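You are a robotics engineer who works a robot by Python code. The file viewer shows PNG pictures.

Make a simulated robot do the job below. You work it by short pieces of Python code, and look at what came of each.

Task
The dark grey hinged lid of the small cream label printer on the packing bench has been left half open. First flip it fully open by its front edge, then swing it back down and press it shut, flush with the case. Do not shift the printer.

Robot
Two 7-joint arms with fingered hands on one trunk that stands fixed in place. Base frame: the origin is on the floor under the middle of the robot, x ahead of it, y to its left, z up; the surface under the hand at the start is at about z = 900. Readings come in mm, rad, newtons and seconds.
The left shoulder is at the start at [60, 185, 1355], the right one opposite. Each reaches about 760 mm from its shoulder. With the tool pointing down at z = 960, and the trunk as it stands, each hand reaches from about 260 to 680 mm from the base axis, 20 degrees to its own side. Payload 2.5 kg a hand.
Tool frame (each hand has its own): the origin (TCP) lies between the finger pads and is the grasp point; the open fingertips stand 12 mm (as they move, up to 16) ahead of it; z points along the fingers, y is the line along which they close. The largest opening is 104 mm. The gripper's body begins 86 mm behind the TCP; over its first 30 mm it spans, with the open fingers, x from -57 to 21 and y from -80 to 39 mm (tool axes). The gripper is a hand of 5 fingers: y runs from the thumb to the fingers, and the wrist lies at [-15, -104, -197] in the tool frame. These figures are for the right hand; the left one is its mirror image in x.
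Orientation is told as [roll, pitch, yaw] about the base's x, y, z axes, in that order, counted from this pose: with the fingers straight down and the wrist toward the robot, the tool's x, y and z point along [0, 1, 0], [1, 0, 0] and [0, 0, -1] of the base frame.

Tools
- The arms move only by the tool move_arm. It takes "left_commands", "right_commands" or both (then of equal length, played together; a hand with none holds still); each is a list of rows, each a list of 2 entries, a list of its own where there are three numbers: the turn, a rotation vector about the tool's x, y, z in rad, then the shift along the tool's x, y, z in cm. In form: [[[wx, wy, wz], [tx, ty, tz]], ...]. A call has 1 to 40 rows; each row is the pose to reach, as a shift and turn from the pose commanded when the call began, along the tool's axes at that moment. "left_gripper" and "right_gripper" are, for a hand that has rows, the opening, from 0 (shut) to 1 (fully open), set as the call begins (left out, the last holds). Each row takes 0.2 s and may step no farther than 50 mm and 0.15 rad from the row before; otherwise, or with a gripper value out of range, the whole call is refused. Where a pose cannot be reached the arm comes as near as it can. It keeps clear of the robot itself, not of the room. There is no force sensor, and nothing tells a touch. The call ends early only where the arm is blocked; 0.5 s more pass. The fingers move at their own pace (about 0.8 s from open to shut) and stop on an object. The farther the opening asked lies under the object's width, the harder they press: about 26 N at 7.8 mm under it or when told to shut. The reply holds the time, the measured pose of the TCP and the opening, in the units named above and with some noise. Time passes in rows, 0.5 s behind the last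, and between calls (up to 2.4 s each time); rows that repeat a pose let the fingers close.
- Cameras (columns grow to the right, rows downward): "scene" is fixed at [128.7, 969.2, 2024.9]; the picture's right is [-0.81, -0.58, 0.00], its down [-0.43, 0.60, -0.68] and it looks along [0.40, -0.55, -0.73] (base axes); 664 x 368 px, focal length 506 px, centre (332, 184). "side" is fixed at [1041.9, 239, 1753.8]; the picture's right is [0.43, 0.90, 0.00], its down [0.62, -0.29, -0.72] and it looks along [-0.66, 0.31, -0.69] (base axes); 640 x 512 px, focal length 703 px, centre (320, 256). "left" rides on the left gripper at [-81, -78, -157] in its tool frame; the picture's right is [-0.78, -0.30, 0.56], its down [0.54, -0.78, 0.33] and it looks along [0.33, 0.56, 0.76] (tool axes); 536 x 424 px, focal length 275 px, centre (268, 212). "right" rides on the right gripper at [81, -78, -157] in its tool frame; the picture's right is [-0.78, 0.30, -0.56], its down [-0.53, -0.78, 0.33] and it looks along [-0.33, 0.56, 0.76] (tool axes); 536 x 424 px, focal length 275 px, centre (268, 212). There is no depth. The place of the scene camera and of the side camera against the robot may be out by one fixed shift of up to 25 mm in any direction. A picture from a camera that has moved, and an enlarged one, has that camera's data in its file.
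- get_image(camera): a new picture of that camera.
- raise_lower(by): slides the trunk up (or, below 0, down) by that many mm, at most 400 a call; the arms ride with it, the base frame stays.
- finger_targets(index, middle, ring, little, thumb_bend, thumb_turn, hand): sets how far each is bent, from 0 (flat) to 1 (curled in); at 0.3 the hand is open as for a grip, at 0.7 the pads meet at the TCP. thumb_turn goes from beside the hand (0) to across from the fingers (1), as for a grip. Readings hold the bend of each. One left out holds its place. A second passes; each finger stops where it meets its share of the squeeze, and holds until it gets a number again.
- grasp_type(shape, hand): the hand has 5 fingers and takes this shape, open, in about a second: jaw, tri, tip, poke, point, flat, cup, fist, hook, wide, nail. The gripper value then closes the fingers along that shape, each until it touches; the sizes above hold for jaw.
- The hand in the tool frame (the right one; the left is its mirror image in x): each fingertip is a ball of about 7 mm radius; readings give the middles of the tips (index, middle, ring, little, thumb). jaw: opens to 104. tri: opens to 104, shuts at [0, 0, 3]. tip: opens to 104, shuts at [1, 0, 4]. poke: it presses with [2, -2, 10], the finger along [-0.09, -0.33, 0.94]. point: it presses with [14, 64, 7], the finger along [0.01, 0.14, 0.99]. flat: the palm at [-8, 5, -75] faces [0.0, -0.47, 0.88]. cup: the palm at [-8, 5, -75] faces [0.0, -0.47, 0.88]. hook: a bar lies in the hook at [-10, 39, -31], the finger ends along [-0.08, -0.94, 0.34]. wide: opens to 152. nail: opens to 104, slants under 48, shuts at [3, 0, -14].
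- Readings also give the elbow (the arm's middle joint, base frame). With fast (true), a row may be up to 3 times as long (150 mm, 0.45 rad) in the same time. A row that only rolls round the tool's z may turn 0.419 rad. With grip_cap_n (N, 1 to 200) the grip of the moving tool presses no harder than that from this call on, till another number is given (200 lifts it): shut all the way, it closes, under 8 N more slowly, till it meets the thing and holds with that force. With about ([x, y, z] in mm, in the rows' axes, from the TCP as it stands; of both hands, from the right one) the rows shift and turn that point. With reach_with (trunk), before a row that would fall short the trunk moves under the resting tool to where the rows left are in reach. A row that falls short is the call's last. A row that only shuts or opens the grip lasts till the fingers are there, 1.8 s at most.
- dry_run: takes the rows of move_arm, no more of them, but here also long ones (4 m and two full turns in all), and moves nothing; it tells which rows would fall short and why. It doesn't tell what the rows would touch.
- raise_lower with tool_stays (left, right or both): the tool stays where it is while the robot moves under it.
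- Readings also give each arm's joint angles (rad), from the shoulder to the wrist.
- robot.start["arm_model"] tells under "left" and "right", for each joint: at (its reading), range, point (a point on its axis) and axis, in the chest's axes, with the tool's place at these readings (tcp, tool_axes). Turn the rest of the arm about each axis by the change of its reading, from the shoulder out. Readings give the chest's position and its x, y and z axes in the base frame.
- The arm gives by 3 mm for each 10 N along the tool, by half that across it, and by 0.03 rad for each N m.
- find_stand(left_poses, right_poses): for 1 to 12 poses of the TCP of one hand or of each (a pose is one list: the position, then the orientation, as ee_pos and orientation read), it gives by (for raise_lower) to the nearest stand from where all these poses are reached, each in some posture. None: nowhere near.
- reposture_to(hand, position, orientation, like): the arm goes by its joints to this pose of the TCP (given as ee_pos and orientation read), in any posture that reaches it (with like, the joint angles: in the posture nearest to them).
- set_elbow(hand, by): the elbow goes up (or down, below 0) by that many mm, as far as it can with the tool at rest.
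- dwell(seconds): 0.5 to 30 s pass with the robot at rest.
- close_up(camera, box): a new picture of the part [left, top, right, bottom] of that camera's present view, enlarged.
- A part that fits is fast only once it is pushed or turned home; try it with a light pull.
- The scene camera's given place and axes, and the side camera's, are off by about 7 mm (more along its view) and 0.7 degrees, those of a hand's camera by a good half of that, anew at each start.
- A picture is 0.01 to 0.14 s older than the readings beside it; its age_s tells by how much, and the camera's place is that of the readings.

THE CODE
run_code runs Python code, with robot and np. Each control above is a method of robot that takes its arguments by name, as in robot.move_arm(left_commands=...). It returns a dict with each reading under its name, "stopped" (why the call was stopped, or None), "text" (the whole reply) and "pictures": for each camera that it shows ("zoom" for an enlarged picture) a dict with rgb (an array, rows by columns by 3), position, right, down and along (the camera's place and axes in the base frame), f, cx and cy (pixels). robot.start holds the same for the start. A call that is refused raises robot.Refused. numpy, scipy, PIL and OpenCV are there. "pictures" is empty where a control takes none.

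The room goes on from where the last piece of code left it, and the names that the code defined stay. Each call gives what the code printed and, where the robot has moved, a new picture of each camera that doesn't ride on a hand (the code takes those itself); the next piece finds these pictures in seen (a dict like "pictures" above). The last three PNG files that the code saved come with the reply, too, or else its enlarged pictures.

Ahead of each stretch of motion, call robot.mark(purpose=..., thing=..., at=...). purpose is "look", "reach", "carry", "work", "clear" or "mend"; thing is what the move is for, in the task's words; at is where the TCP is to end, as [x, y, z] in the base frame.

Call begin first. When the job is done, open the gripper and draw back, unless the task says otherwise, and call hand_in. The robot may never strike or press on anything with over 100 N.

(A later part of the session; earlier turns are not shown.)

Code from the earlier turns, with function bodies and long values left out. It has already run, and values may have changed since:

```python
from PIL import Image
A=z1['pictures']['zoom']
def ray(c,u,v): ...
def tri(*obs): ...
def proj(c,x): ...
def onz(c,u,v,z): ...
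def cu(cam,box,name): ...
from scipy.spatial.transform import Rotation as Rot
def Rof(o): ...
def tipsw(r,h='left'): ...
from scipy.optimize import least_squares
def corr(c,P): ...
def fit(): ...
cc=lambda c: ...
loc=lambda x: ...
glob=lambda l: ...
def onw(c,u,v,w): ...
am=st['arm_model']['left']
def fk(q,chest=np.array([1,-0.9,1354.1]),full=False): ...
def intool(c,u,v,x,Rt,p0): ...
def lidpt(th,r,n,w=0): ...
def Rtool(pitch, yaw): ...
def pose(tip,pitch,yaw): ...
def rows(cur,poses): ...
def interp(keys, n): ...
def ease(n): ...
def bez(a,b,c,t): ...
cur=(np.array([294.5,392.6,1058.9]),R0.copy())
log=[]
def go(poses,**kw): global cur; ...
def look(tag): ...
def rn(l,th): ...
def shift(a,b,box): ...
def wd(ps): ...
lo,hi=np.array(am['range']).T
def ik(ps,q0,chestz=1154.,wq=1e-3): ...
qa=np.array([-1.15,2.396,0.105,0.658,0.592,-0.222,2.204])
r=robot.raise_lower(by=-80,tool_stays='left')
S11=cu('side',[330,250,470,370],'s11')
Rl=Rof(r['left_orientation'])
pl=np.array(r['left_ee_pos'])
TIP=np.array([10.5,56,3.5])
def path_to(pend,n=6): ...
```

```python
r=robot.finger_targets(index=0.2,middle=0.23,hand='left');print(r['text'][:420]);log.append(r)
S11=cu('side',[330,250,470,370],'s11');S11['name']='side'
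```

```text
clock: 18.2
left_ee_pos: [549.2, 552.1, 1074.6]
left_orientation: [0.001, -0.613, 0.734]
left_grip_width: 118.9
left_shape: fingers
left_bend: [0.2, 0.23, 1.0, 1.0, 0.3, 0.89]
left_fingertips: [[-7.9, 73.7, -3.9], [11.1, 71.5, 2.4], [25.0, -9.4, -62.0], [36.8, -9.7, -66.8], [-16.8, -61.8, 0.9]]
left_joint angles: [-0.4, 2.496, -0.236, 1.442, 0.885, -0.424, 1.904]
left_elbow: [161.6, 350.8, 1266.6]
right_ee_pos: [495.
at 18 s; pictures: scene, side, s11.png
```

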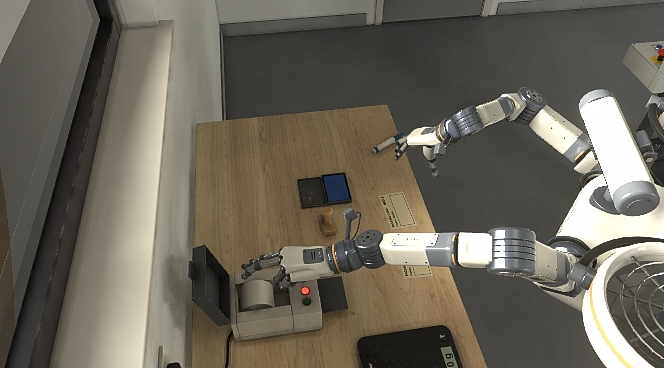

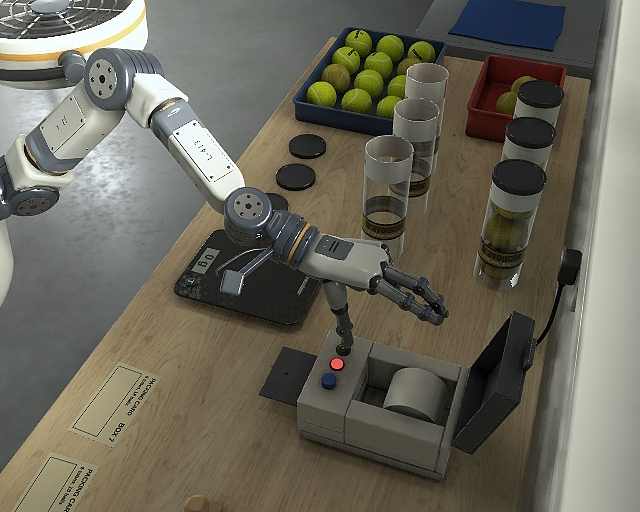

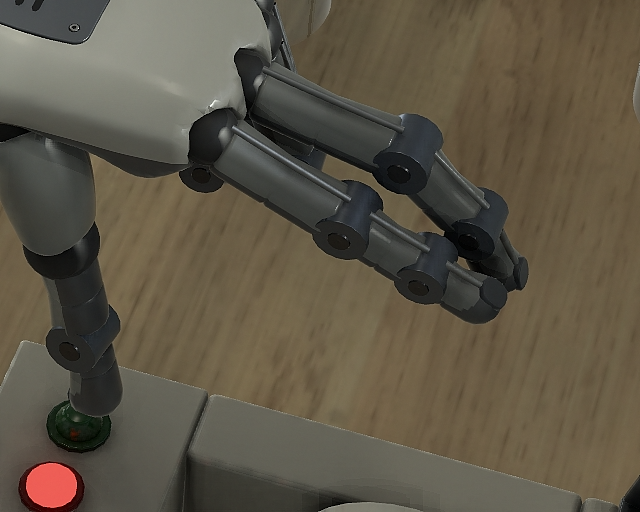

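```python
TIP=np.array([11.1,71.5,2.4])
t0=cur[0]+cur[1]@TIP;print(loc(t0))
for pitch in(42,44,46):
  for r_,n_ in ((141,33),(138,36),(134,36),(129,35)):
    ps=[pose(bez(t0,glob([-20,50,1142]),lidpt(105,148,22,53),t),55+(pitch-55)*t,42+1*t) for t in ease(6)]+[pose(lidpt(105,r_,n_,53),pitch,43)]
    d=robot.dry_run(left_commands=rows(cur,ps));q,e,er=ik(ps[-1],qa,1075.)
    print(pitch,r_,n_,round(wd(ps[-1]),1),np.linalg.norm(e).round(1),np.round(q,2).tolist(),d['text'].split('\n')[0][:120])
for th,r_,n_,pitch in[(102,129,34,46),(98,130,35,49),(93,130,35,53),(88,129,35,57),(82,127,35,60),(75,124,35,63),(68,122,35,66),(60,122,35,69),(45,122,35,73),(30,122,35,78),(15,122,35,82),(0,122,30,85)]:
    p_=pose(lidpt(th,r_,n_,53 if th>60 else 10+43*th/60),pitch,43);q,e,er=ik(p_,qa,1075.);print(th,pitch,round(wd(p_),1),np.linalg.norm(e).round(1),np.round(q,2).tolist())
```

```text
[ -68.9   29.1 1114. ]
42 141 33 520.1 0.0 [-1.1, 2.39, 0.06, 0.57, 0.61, -0.18, 2.17] every row is in reach
42 138 36 521.9 0.0 [-1.13, 2.39, 0.06, 0.53, 0.63, -0.17, 2.17] every row is in reach
42 134 36 520.6 0.0 [-1.12, 2.38, 0.1, 0.56, 0.57, -0.19, 2.19] every row is in reach
42 129 35 518.0 0.0 [-1.11, 2.36, 0.13, 0.6, 0.49, -0.22, 2.22] every row is in reach
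44 141 33 521.2 0.0 [-1.09, 2.44, -0.11, 0.55, 0.9, -0.11, 2.05] every row is in reach
44 138 36 522.9 0.0 [-1.12, 2.44, -0.12, 0.51, 0.96, -0.1, 2.02] every row is in reach
44 134 36 521.5 0.0 [-1.11, 2.43, -0.08, 0.54, 0.82, -0.12, 2.11] every row is in reach
44 129 35 518.9 0.0 [-1.09, 2.4, -0.0, 0.59, 0.7, -0.16, 2.14] every row is in reach
46 141 33 522.7 0.0 [-1.09, 2.37, 0.16, 0.52, 1.34, -0.17, 1.34] every row is in reach
46 138 36 524.4 0.0 [-1.12, 2.38, 0.17, 0.48, 1.42, -0.16, 1.27] every row is in reach
46 134 36 523.0 0.0 [-1.11, 2.38, 0.12, 0.51, 1.3, -0.15, 1.43] every row is in reach
46 129 35 520.3 0.0 [-1.08, 2.42, -0.05, 0.56, 1.1, -0.12, 1.79] every row is in reach
102 46 513.6 0.0 [-1.0, 2.42, -0.06, 0.67, 0.85, -0.16, 2.0]
98 49 510.1 0.0 [-0.92, 2.37, 0.05, 0.72, 1.21, -0.22, 1.48]
93 53 505.9 0.0 [-0.84, 2.33, 0.16, 0.77, 1.44, -0.32, 1.11]
88 57 503.4 0.0 [-0.76, 2.42, -0.05, 0.81, 1.87, -0.31, 0.86]
82 60 497.6 0.0 [-0.69, 2.46, -0.14, 0.87, 2.04, -0.34, 0.75]
75 63 490.6 0.0 [-0.61, 2.46, -0.15, 0.94, 2.05, -0.4, 0.73]
68 66 484.6 0.0 [-0.55, 2.45, -0.13, 1.0, 2.03, -0.47, 0.71]
60 69 477.0 0.0 [-0.48, 2.48, -0.17, 1.07, 2.09, -0.51, 0.68]
45 73 459.3 0.0 [-0.38, 2.33, 0.08, 1.21, 1.7, -0.75, 0.85]
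30 78 447.9 0.0 [-0.34, 2.34, 0.08, 1.29, 1.74, -0.82, 0.87]
15 82 437.3 0.0 [-0.34, 2.34, 0.09, 1.36, 1.75, -0.87, 0.92]
0 85 427.8 0.0 [-0.41, 2.22, 0.24, 1.42, 1.59, -0.97, 1.0]
at 18 s; pictures: scene, side
```

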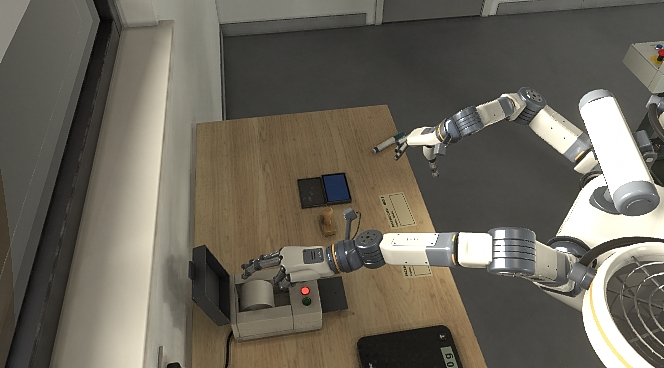

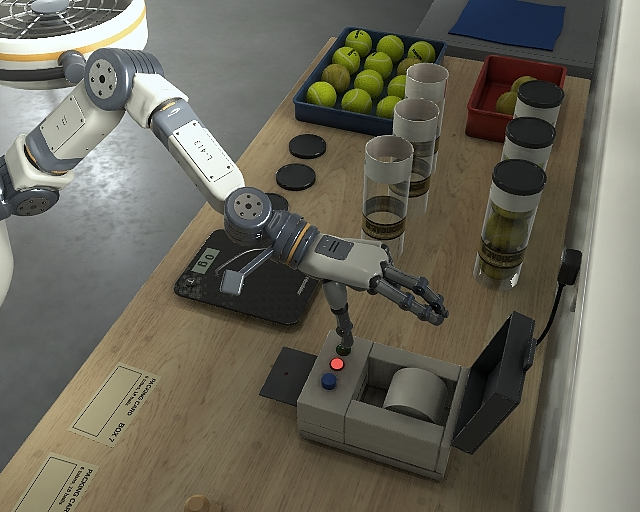

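```python
ps=[pose(bez(t0,glob([-25,48,1142]),lidpt(105,148,22,53),t),55+(45-55)*t,42+3*t) for t in (0.12,0.32,0.56,0.8,1.0)]
ps+=[pose(lidpt(105,r_,n_,53),45,45) for r_,n_ in[(143,32),(137,36),(132,36),(129,35.5)]]
robot.mark(purpose='mend',thing="label printer's lid: hook two fingers over its front edge",at=ps[-1][0].tolist())
r=go(ps);print(r['left_fingertips']);print([rn(loc(t),105) for t in tipsw(r)[:2]])
S9=cu('side',[470,270,570,380],'s9');S9['name']='side'
C9=cu('scene',[170,245,260,315],'c9');C9['name']='scene'
Sc=cu('side',[250,280,510,490],'sc2');print(shift(A,Sc,(10,230,250,420)),shift(A,Sc,(330,420,520,510)))
```

```text
stopped None | tcp err [ 0.4 -0.7  2. ] | rot err deg [ 0.2 -0.2 -0. ]
tip loc [  41.6   33.  1113.7] tip tool [-8.1, 75.7, -6.2] bend [0.17, 0.22, 1.0, 1.0, 0.3, 0.89] q [-1.094, 2.389, 0.126, 0.572, 0.967, -0.223, 1.768] chest [0.4, 0.1, 1074.9] elbow [-475.2  103.7 1148.9]
[[-8.1, 75.7, -6.2], [11.1, 72.7, 1.8], [25.0, -9.4, -62.0], [36.8, -9.7, -66.8], [-16.8, -61.8, 0.9]]
[array([139. ,  29.1]), array([132.4,  34.6])]
((0.16296880375486467, -0.14114726536004696), 0.9411800891160965) ((-0.0400239565226741, -0.009103664898702846), 0.9707973546451992)
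at 20 s; pictures: scene, side, s9.png, c9.png, sc2.png
```

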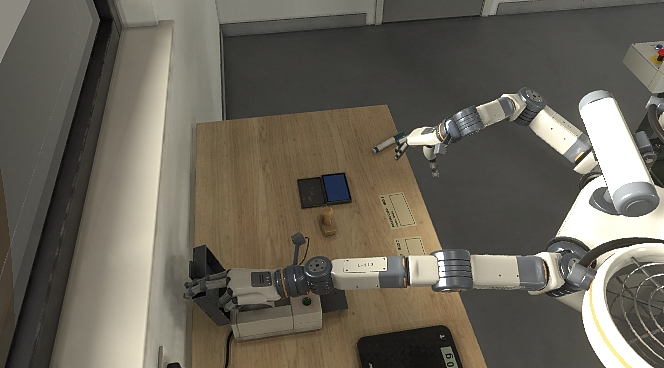

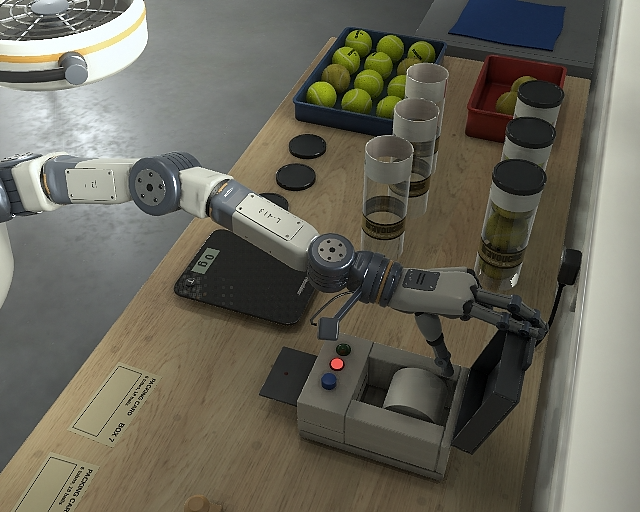

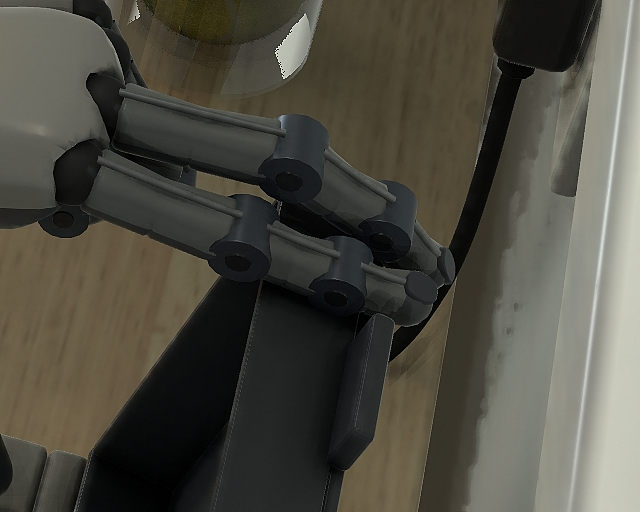

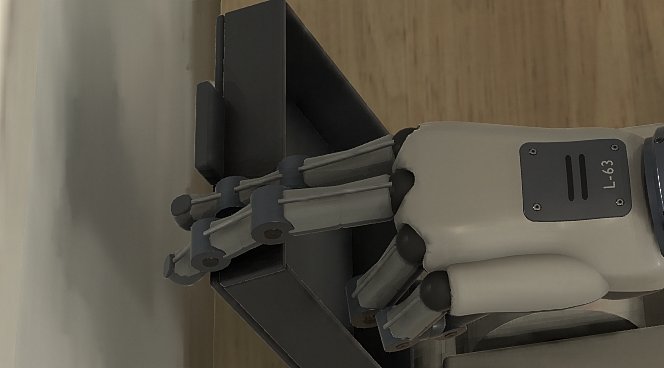

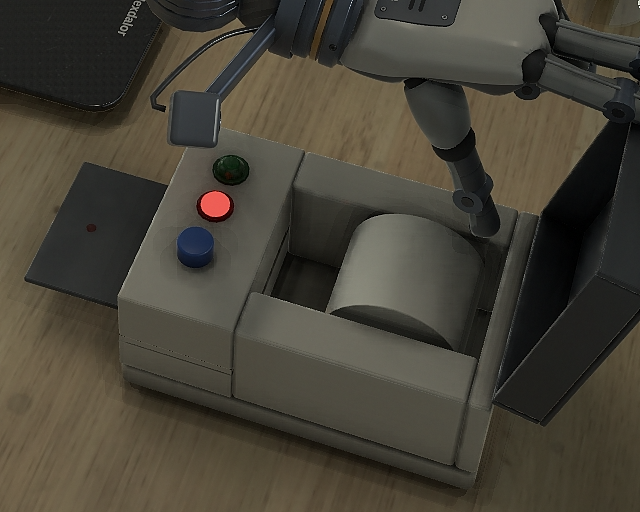

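```python
ps=[pose(lidpt(th,r_,n_,53),p,45) for th,r_,n_,p in[(103.5,129,35,46),(101,129.3,35,47.8),(97,129.8,35,50.5),(92,130.3,35,54),(86,130,35.5,57.5),(80,128.5,35.5,61),(75,127,35.5,63.5)]]
robot.mark(purpose='work',thing="label printer's lid: swing it back down",at=pose(lidpt(0,122,35,20),85,45)[0].tolist())
r=go(ps);print(r['left_fingertips']);print([rn(loc(t),75) for t in tipsw(r)[:2]])
S9=cu('side',[400,250,560,400],'s9');S9['name']='side'
C9=cu('scene',[180,235,300,325],'c9');C9['name']='scene'
Sc=cu('side',[250,280,510,490],'sc2');print(shift(A,Sc,(10,230,250,420)),shift(A,Sc,(330,420,520,510)))
```

```text
stopped None | tcp err [ 0.4  0.2 -0.8] | rot err deg [ 0.2  0.  -0.1]
tip loc [ -21.2   33.1 1125.9] tip tool [-8.4, 74.5, -4.8] bend [0.18, 0.23, 1.0, 1.0, 0.3, 0.89] q [-0.63, 2.332, 0.168, 0.929, 1.642, -0.586, 0.869] chest [0.1, -0.8, 1076.5] elbow [-510.5  156.1 1218.9]
[[-8.4, 74.5, -4.8], [11.1, 71.0, 1.8], [25.0, -9.4, -62.0], [36.8, -9.7, -66.8], [-16.8, -61.8, 0.9]]
[array([133.8,  37.2]), array([126.7,  35.1])]
((0.18369257965760255, -0.13715900553525273), 0.8782764678200086) ((-0.05411830595538447, 0.022789279287401598), 0.9710613364422763)
at 22 s; pictures: scene, side, s9.png, c9.png, sc2.png
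```

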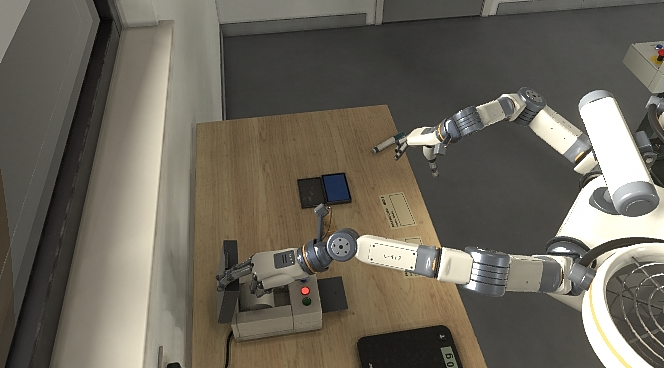

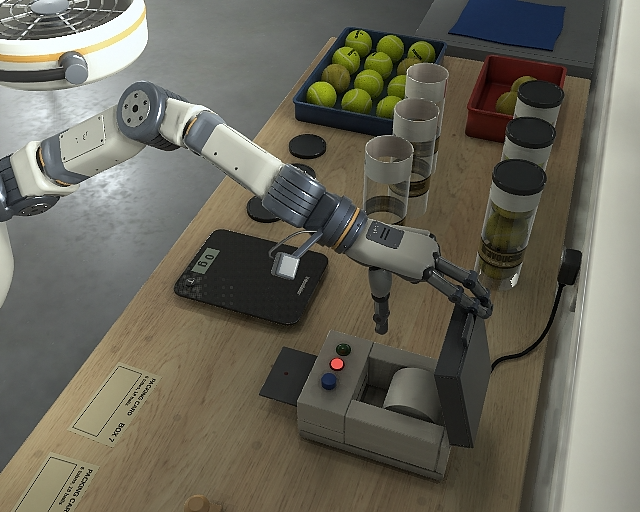

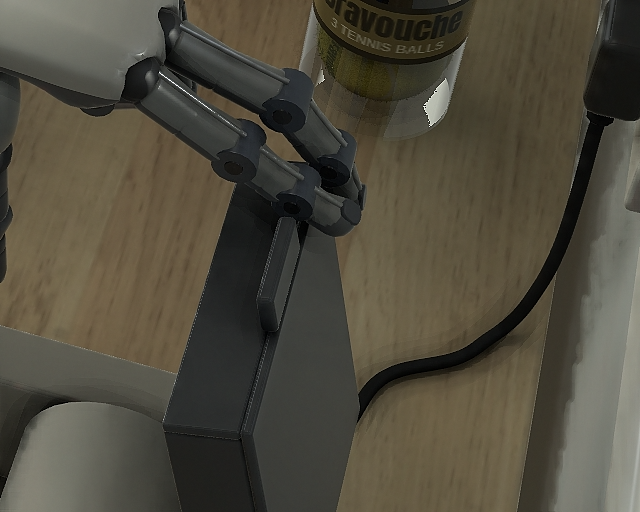

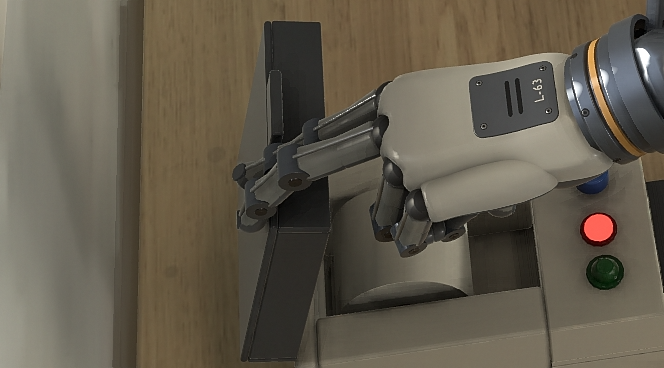

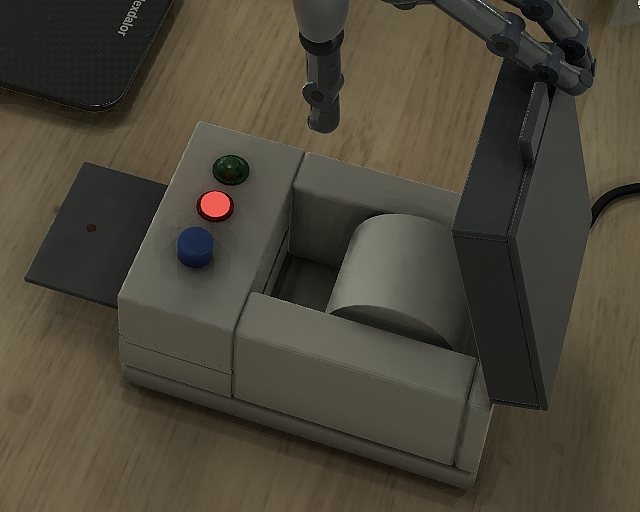

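```python
sched=[(72,126,53,65),(67,124,53,67),(60,122,52,70),(52,121,48,73),(44,120,42,76),(36,120,34,79),(28,120,27,82),(20,120,20,84.5),(13,120,15,86.5),(7.5,120,12,87.5),(3.5,120,11,88),(1,120,11,88)]
ps=[pose(lidpt(th,r_,35.3,w_),p,45) for th,r_,w_,p in sched]
ps+=[pose(lidpt(0,120,n_,11),88,45) for n_ in(34,31.5,30)]
print(robot.dry_run(left_commands=rows(cur,ps))['text'].split('\n')[0])
robot.mark(purpose='work',thing="label printer's lid: swing it down and press it shut",at=ps[-1][0].tolist())
r=go(ps);print(r['left_fingertips']);print([rn(loc(t),0) for t in tipsw(r)[:2]])
S12=cu('side',[320,330,480,480],'s12');S12['name']='side'
C12=cu('scene',[215,262,335,345],'c12');C12['name']='scene'
Lp=robot.get_image(camera='left')['pictures']['left'];Lp['name']='left';Image.fromarray(Lp['rgb']).save('l.png')
```

```text
every row is in reach
stopped None | tcp err [ 0.6 -0.9  2.6] | rot err deg [ 0.7 -0.7  0. ]
tip loc [-142.1   -9.4 1027.1] tip tool [-8.3, 72.4, -3.8] bend [0.19, 0.23, 1.0, 1.0, 0.3, 0.89] q [-0.435, 2.328, 0.166, 1.34, 1.765, -0.937, 0.956] chest [-0.2, -1.1, 1076.6] elbow [-529.9  173.2 1239.9]
[[-8.3, 72.4, -3.8], [10.8, 71.7, 2.2], [25.0, -9.4, -62.0], [36.8, -9.7, -66.8], [-16.8, -61.8, 0.9]]
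[array([119.6,  40.1]), array([120.,  34.])]
at 26 s; pictures: scene, side, s12.png, c12.png, l.png
```

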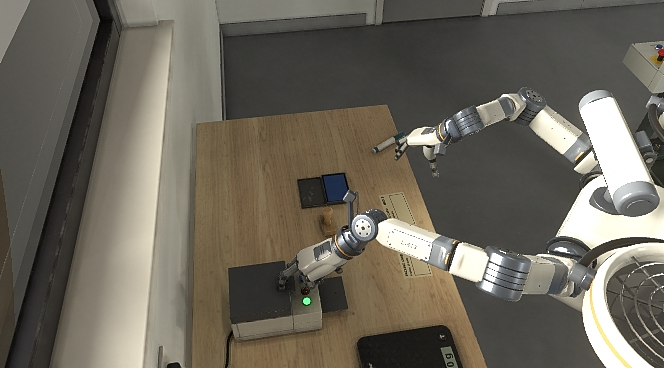

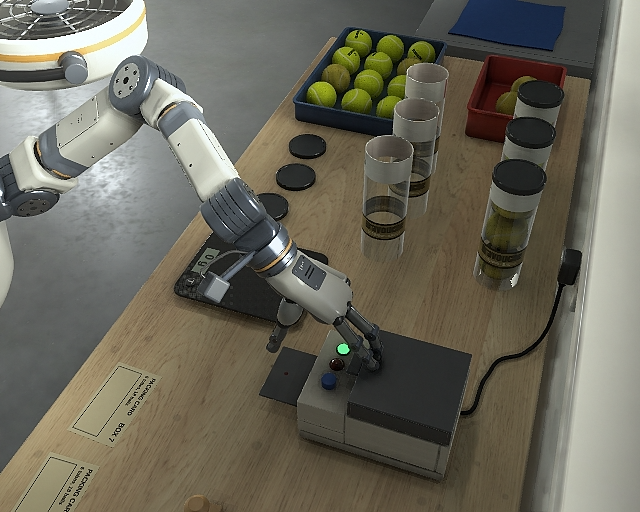

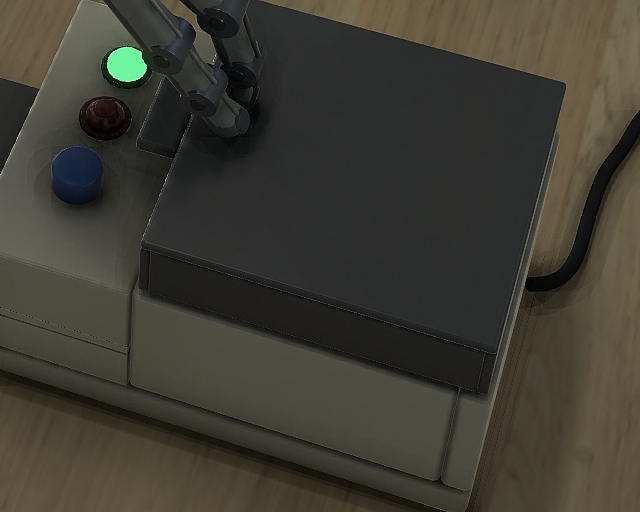

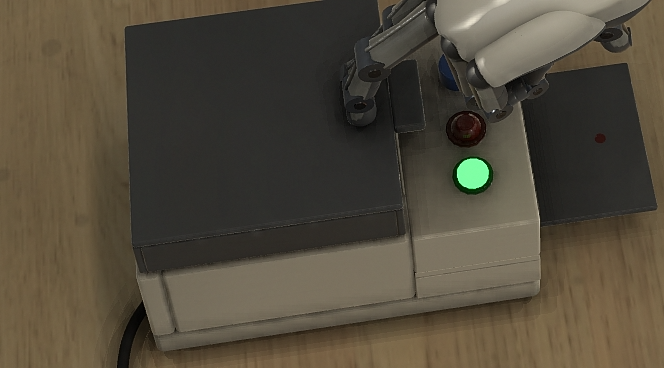

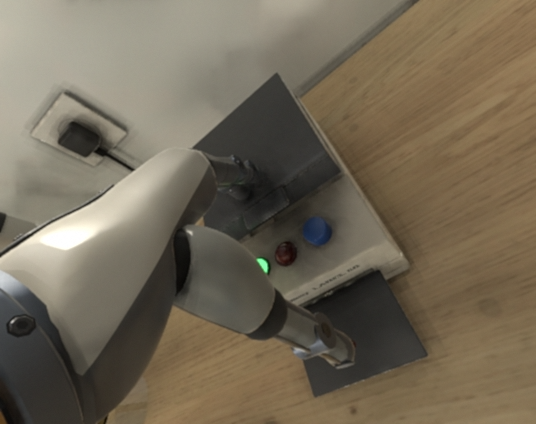

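```python
for n,a,b in[('top back far',(565,84),(134,247)),('top back near',(502,350),(125,27))]:
    x,e=tri((cc(S12),*a),(cc(C12),*b));print(n,loc(x),np.round(e,1))
print('top front near',onw(S12,142,243,-63),'top back near',onw(S12,502,350,-63),'bot front',onw(S12,139,289,-63),'bot back',onw(S12,489,394,-63))
print('top front far',onw(C12,402,204,63),'top back far',onw(C12,134,247,63),'bot front',onw(C12,408,234,63),'bot back',onw(C12,139,274,63))
S13=cu('side',[335,385,465,470],'s13');S13['name']='side'
L13=cu('left',[230,140,390,270],'l13');L13['name']='left'
```

```text
top back far [ -24.    63.5 1014.3] [0.1 0.1]
top back near [ -22.9  -62.1 1015.5] [0.7 0.7]
top front near [-154.2  -63.  1016.7] top back near [ -22.2  -63.  1017. ] bot front [-154.5  -63.   987.4] bot back [-23.1 -63.  988.2]
top front far [-153.9   63.  1016.9] top back far [ -23.8   63.  1013.4] bot front [-155.4   63.   986. ] bot back [-22.5  63.  986.1]
at 26 s; pictures: s13.png, l13.png
```

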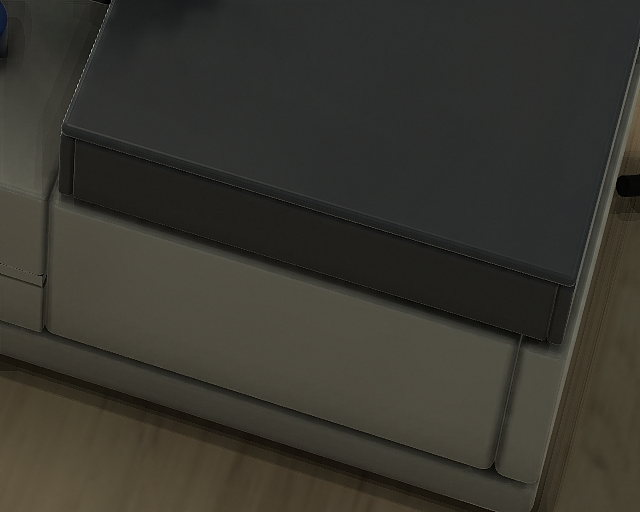

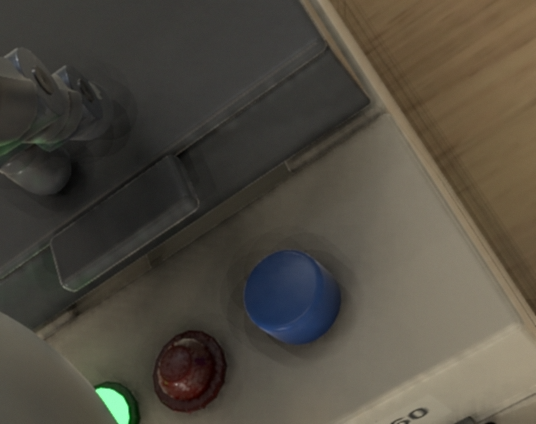

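```python
endtip=glob([-300,40,1130])
robot.mark(purpose='clear',thing="label printer's lid",at=pose(endtip,80,40)[0].tolist())
ps=[pose(glob([u_,11,z_]),88,45) for u_,z_ in[(-142.5,1023),(-143.5,1036),(-148,1054)]]
r=go(ps)
S14=cu('side',[335,385,465,470],'s14');S14['name']='side'
print('lid shift px',shift(S13,S14,(30,90,200,230)),'scale px/mm',S14['f']/900)
C14=cu('scene',[215,262,335,345],'c14');C14['name']='scene'
```

```text
stopped None | tcp err [-0.2  0.  -0.5] | rot err deg [ 0.1 -0.2 -0.1]
tip loc [-147.5   -8.3 1060. ] tip tool [-8.3, 72.4, -3.8] bend [0.19, 0.23, 1.0, 1.0, 0.3, 0.89] q [-0.393, 2.367, 0.182, 1.283, 1.852, -1.016, 0.871] chest [-0.2, 0.9, 1074.7] elbow [-536.6  171.7 1248.9]
lid shift px ((-0.007113591602220026, 0.01865283498815984), 0.8280913871011616) scale px/mm 3.8474444444444442
at 27 s; pictures: scene, side, s14.png, c14.png
```

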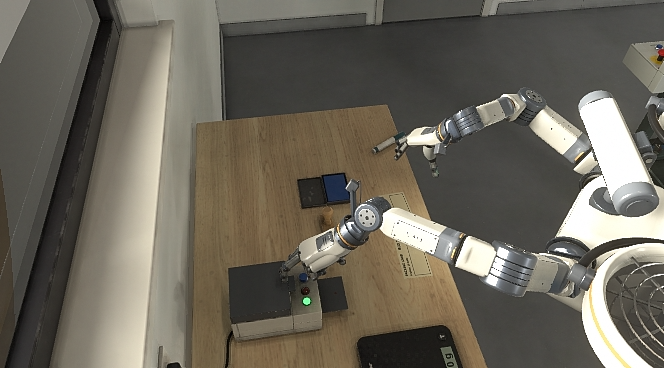

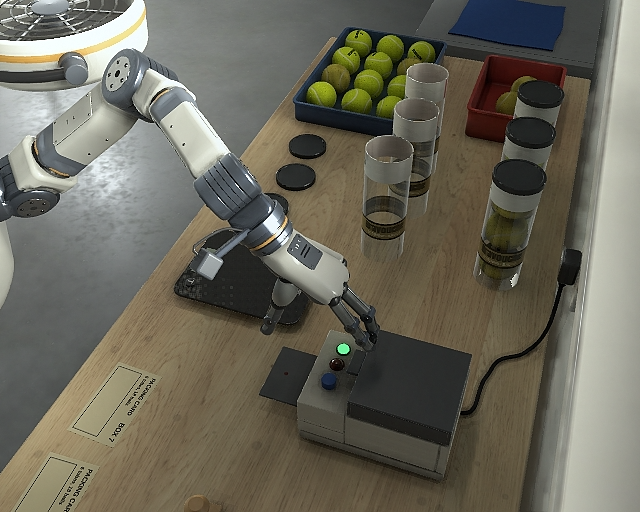

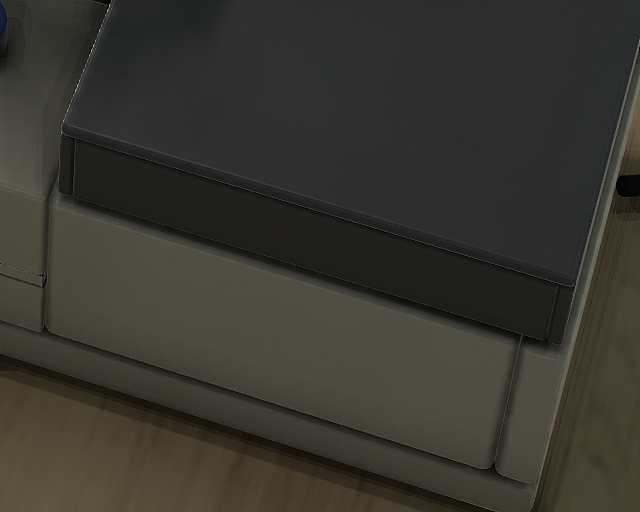

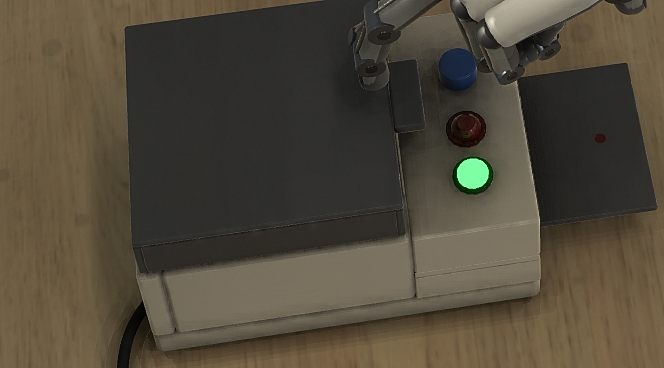

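```python
t0=cur[0]+cur[1]@TIP;endtip=glob([-285,15,1120])
ps=[pose(bez(t0,glob([-175,11,1115]),endtip,t),88-10*t,45-5*t) for t in (0.15,0.36,0.58,0.78,0.93,1.0)]
print(robot.dry_run(left_commands=rows(cur,ps))['text'].split('\n')[0])
robot.mark(purpose='clear',thing="label printer",at=ps[-1][0].tolist())
r=go(ps,left_gripper=1.0);print(r['left_shape'],r['left_grip_width'])
Sc=cu('side',[250,280,510,490],'sc2');print('printer shift px',shift(A,Sc,(10,230,200,420)),shift(A,Sc,(330,440,520,510)))
Cc=cu('scene',[205,230,360,350],'cc2')
S15=cu('side',[335,385,465,470],'s15');print('lid shift px',shift(S13,S15,(30,90,200,230)))
```

```text
every row is in reach
stopped None | tcp err [0.3 0.1 0.7] | rot err deg [ 0.1 -0.4 -0. ]
tip loc [-295.4   -9.6 1122. ] tip tool [-14.2, 63.5, -0.2] bend [0.28, 1.0, 1.0, 1.0, 0.98, 0.88] q [0.04, 1.932, 0.553, 2.002, 1.353, -1.614, 1.164] chest [0.8, -0.5, 1075.1] elbow [-555.4  276.  1180.9]
point 0.0
printer shift px ((0.22228440522766846, -0.12519904161196393), 0.9310641839272447) ((-0.030058794708267556, 0.019313370673103236), 0.9563787072483036)
lid shift px ((-0.15754705106189704, -0.05982835907751394), 0.7860803773373733)
at 29 s; pictures: scene, side, sc2.png, cc2.png, s15.png
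```

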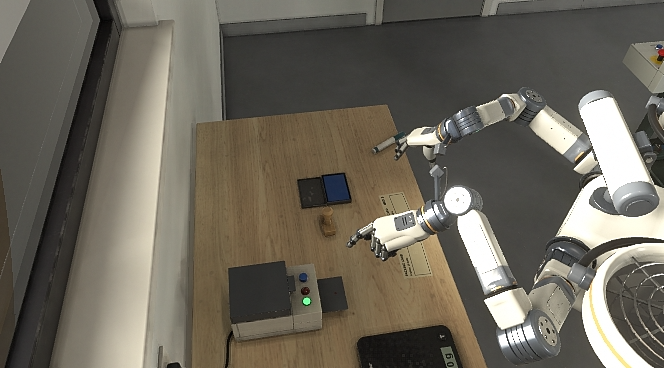

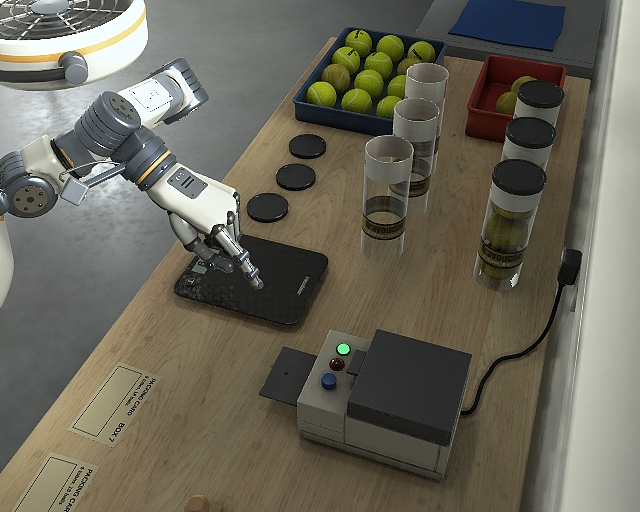

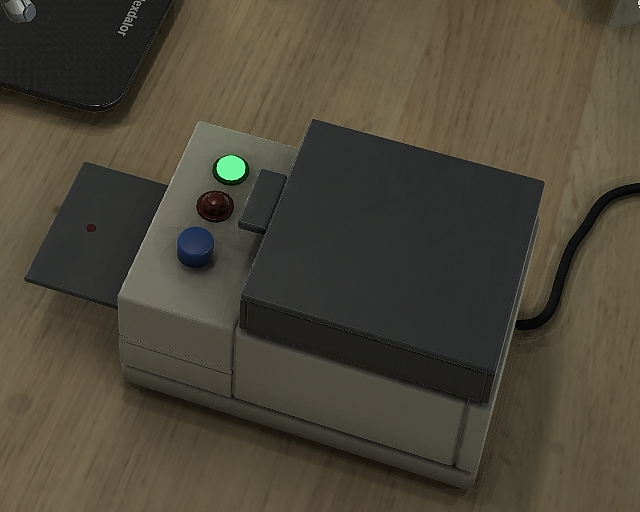

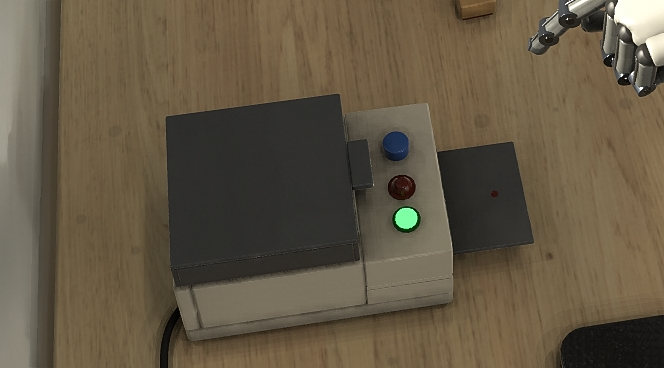

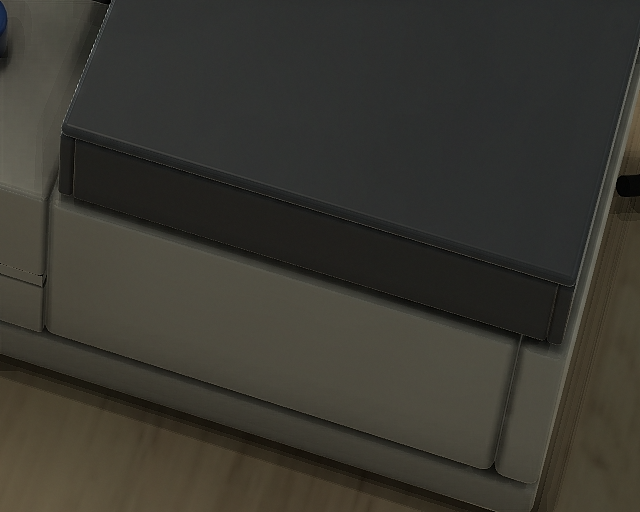

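```python
r=robot.grasp_type(shape='jaw',hand='left');print(r['text'][:330])
```

```text
clock: 29.9
left_ee_pos: [398.5, 385.4, 1107.8]
left_orientation: [-0.001, -0.208, 0.695]
left_grip_width: 96.7
left_shape: jaw
left_bend: [0.31, 0.33, 0.34, 0.41, 0.33, 0.97]
left_fingertips: [[-6.2, 56.5, 2.5], [10.6, 55.5, 4.2], [27.2, 54.2, 1.1], [44.1, 48.1, -13.3], [-0.9, -54.0, 3.0]]
left_joint angles: [0.037, 1.936, 0.55
at 30 s; pictures: scene, side
```

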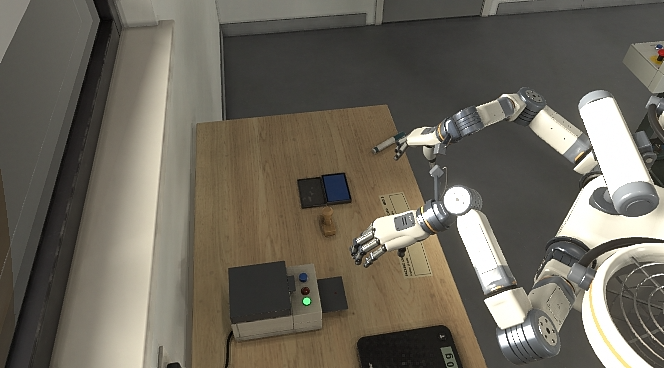

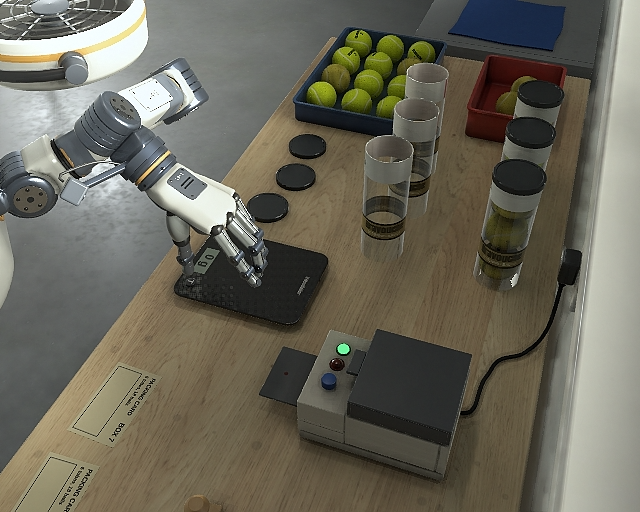

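Request:
hand_in()

```text
Handed in.
```

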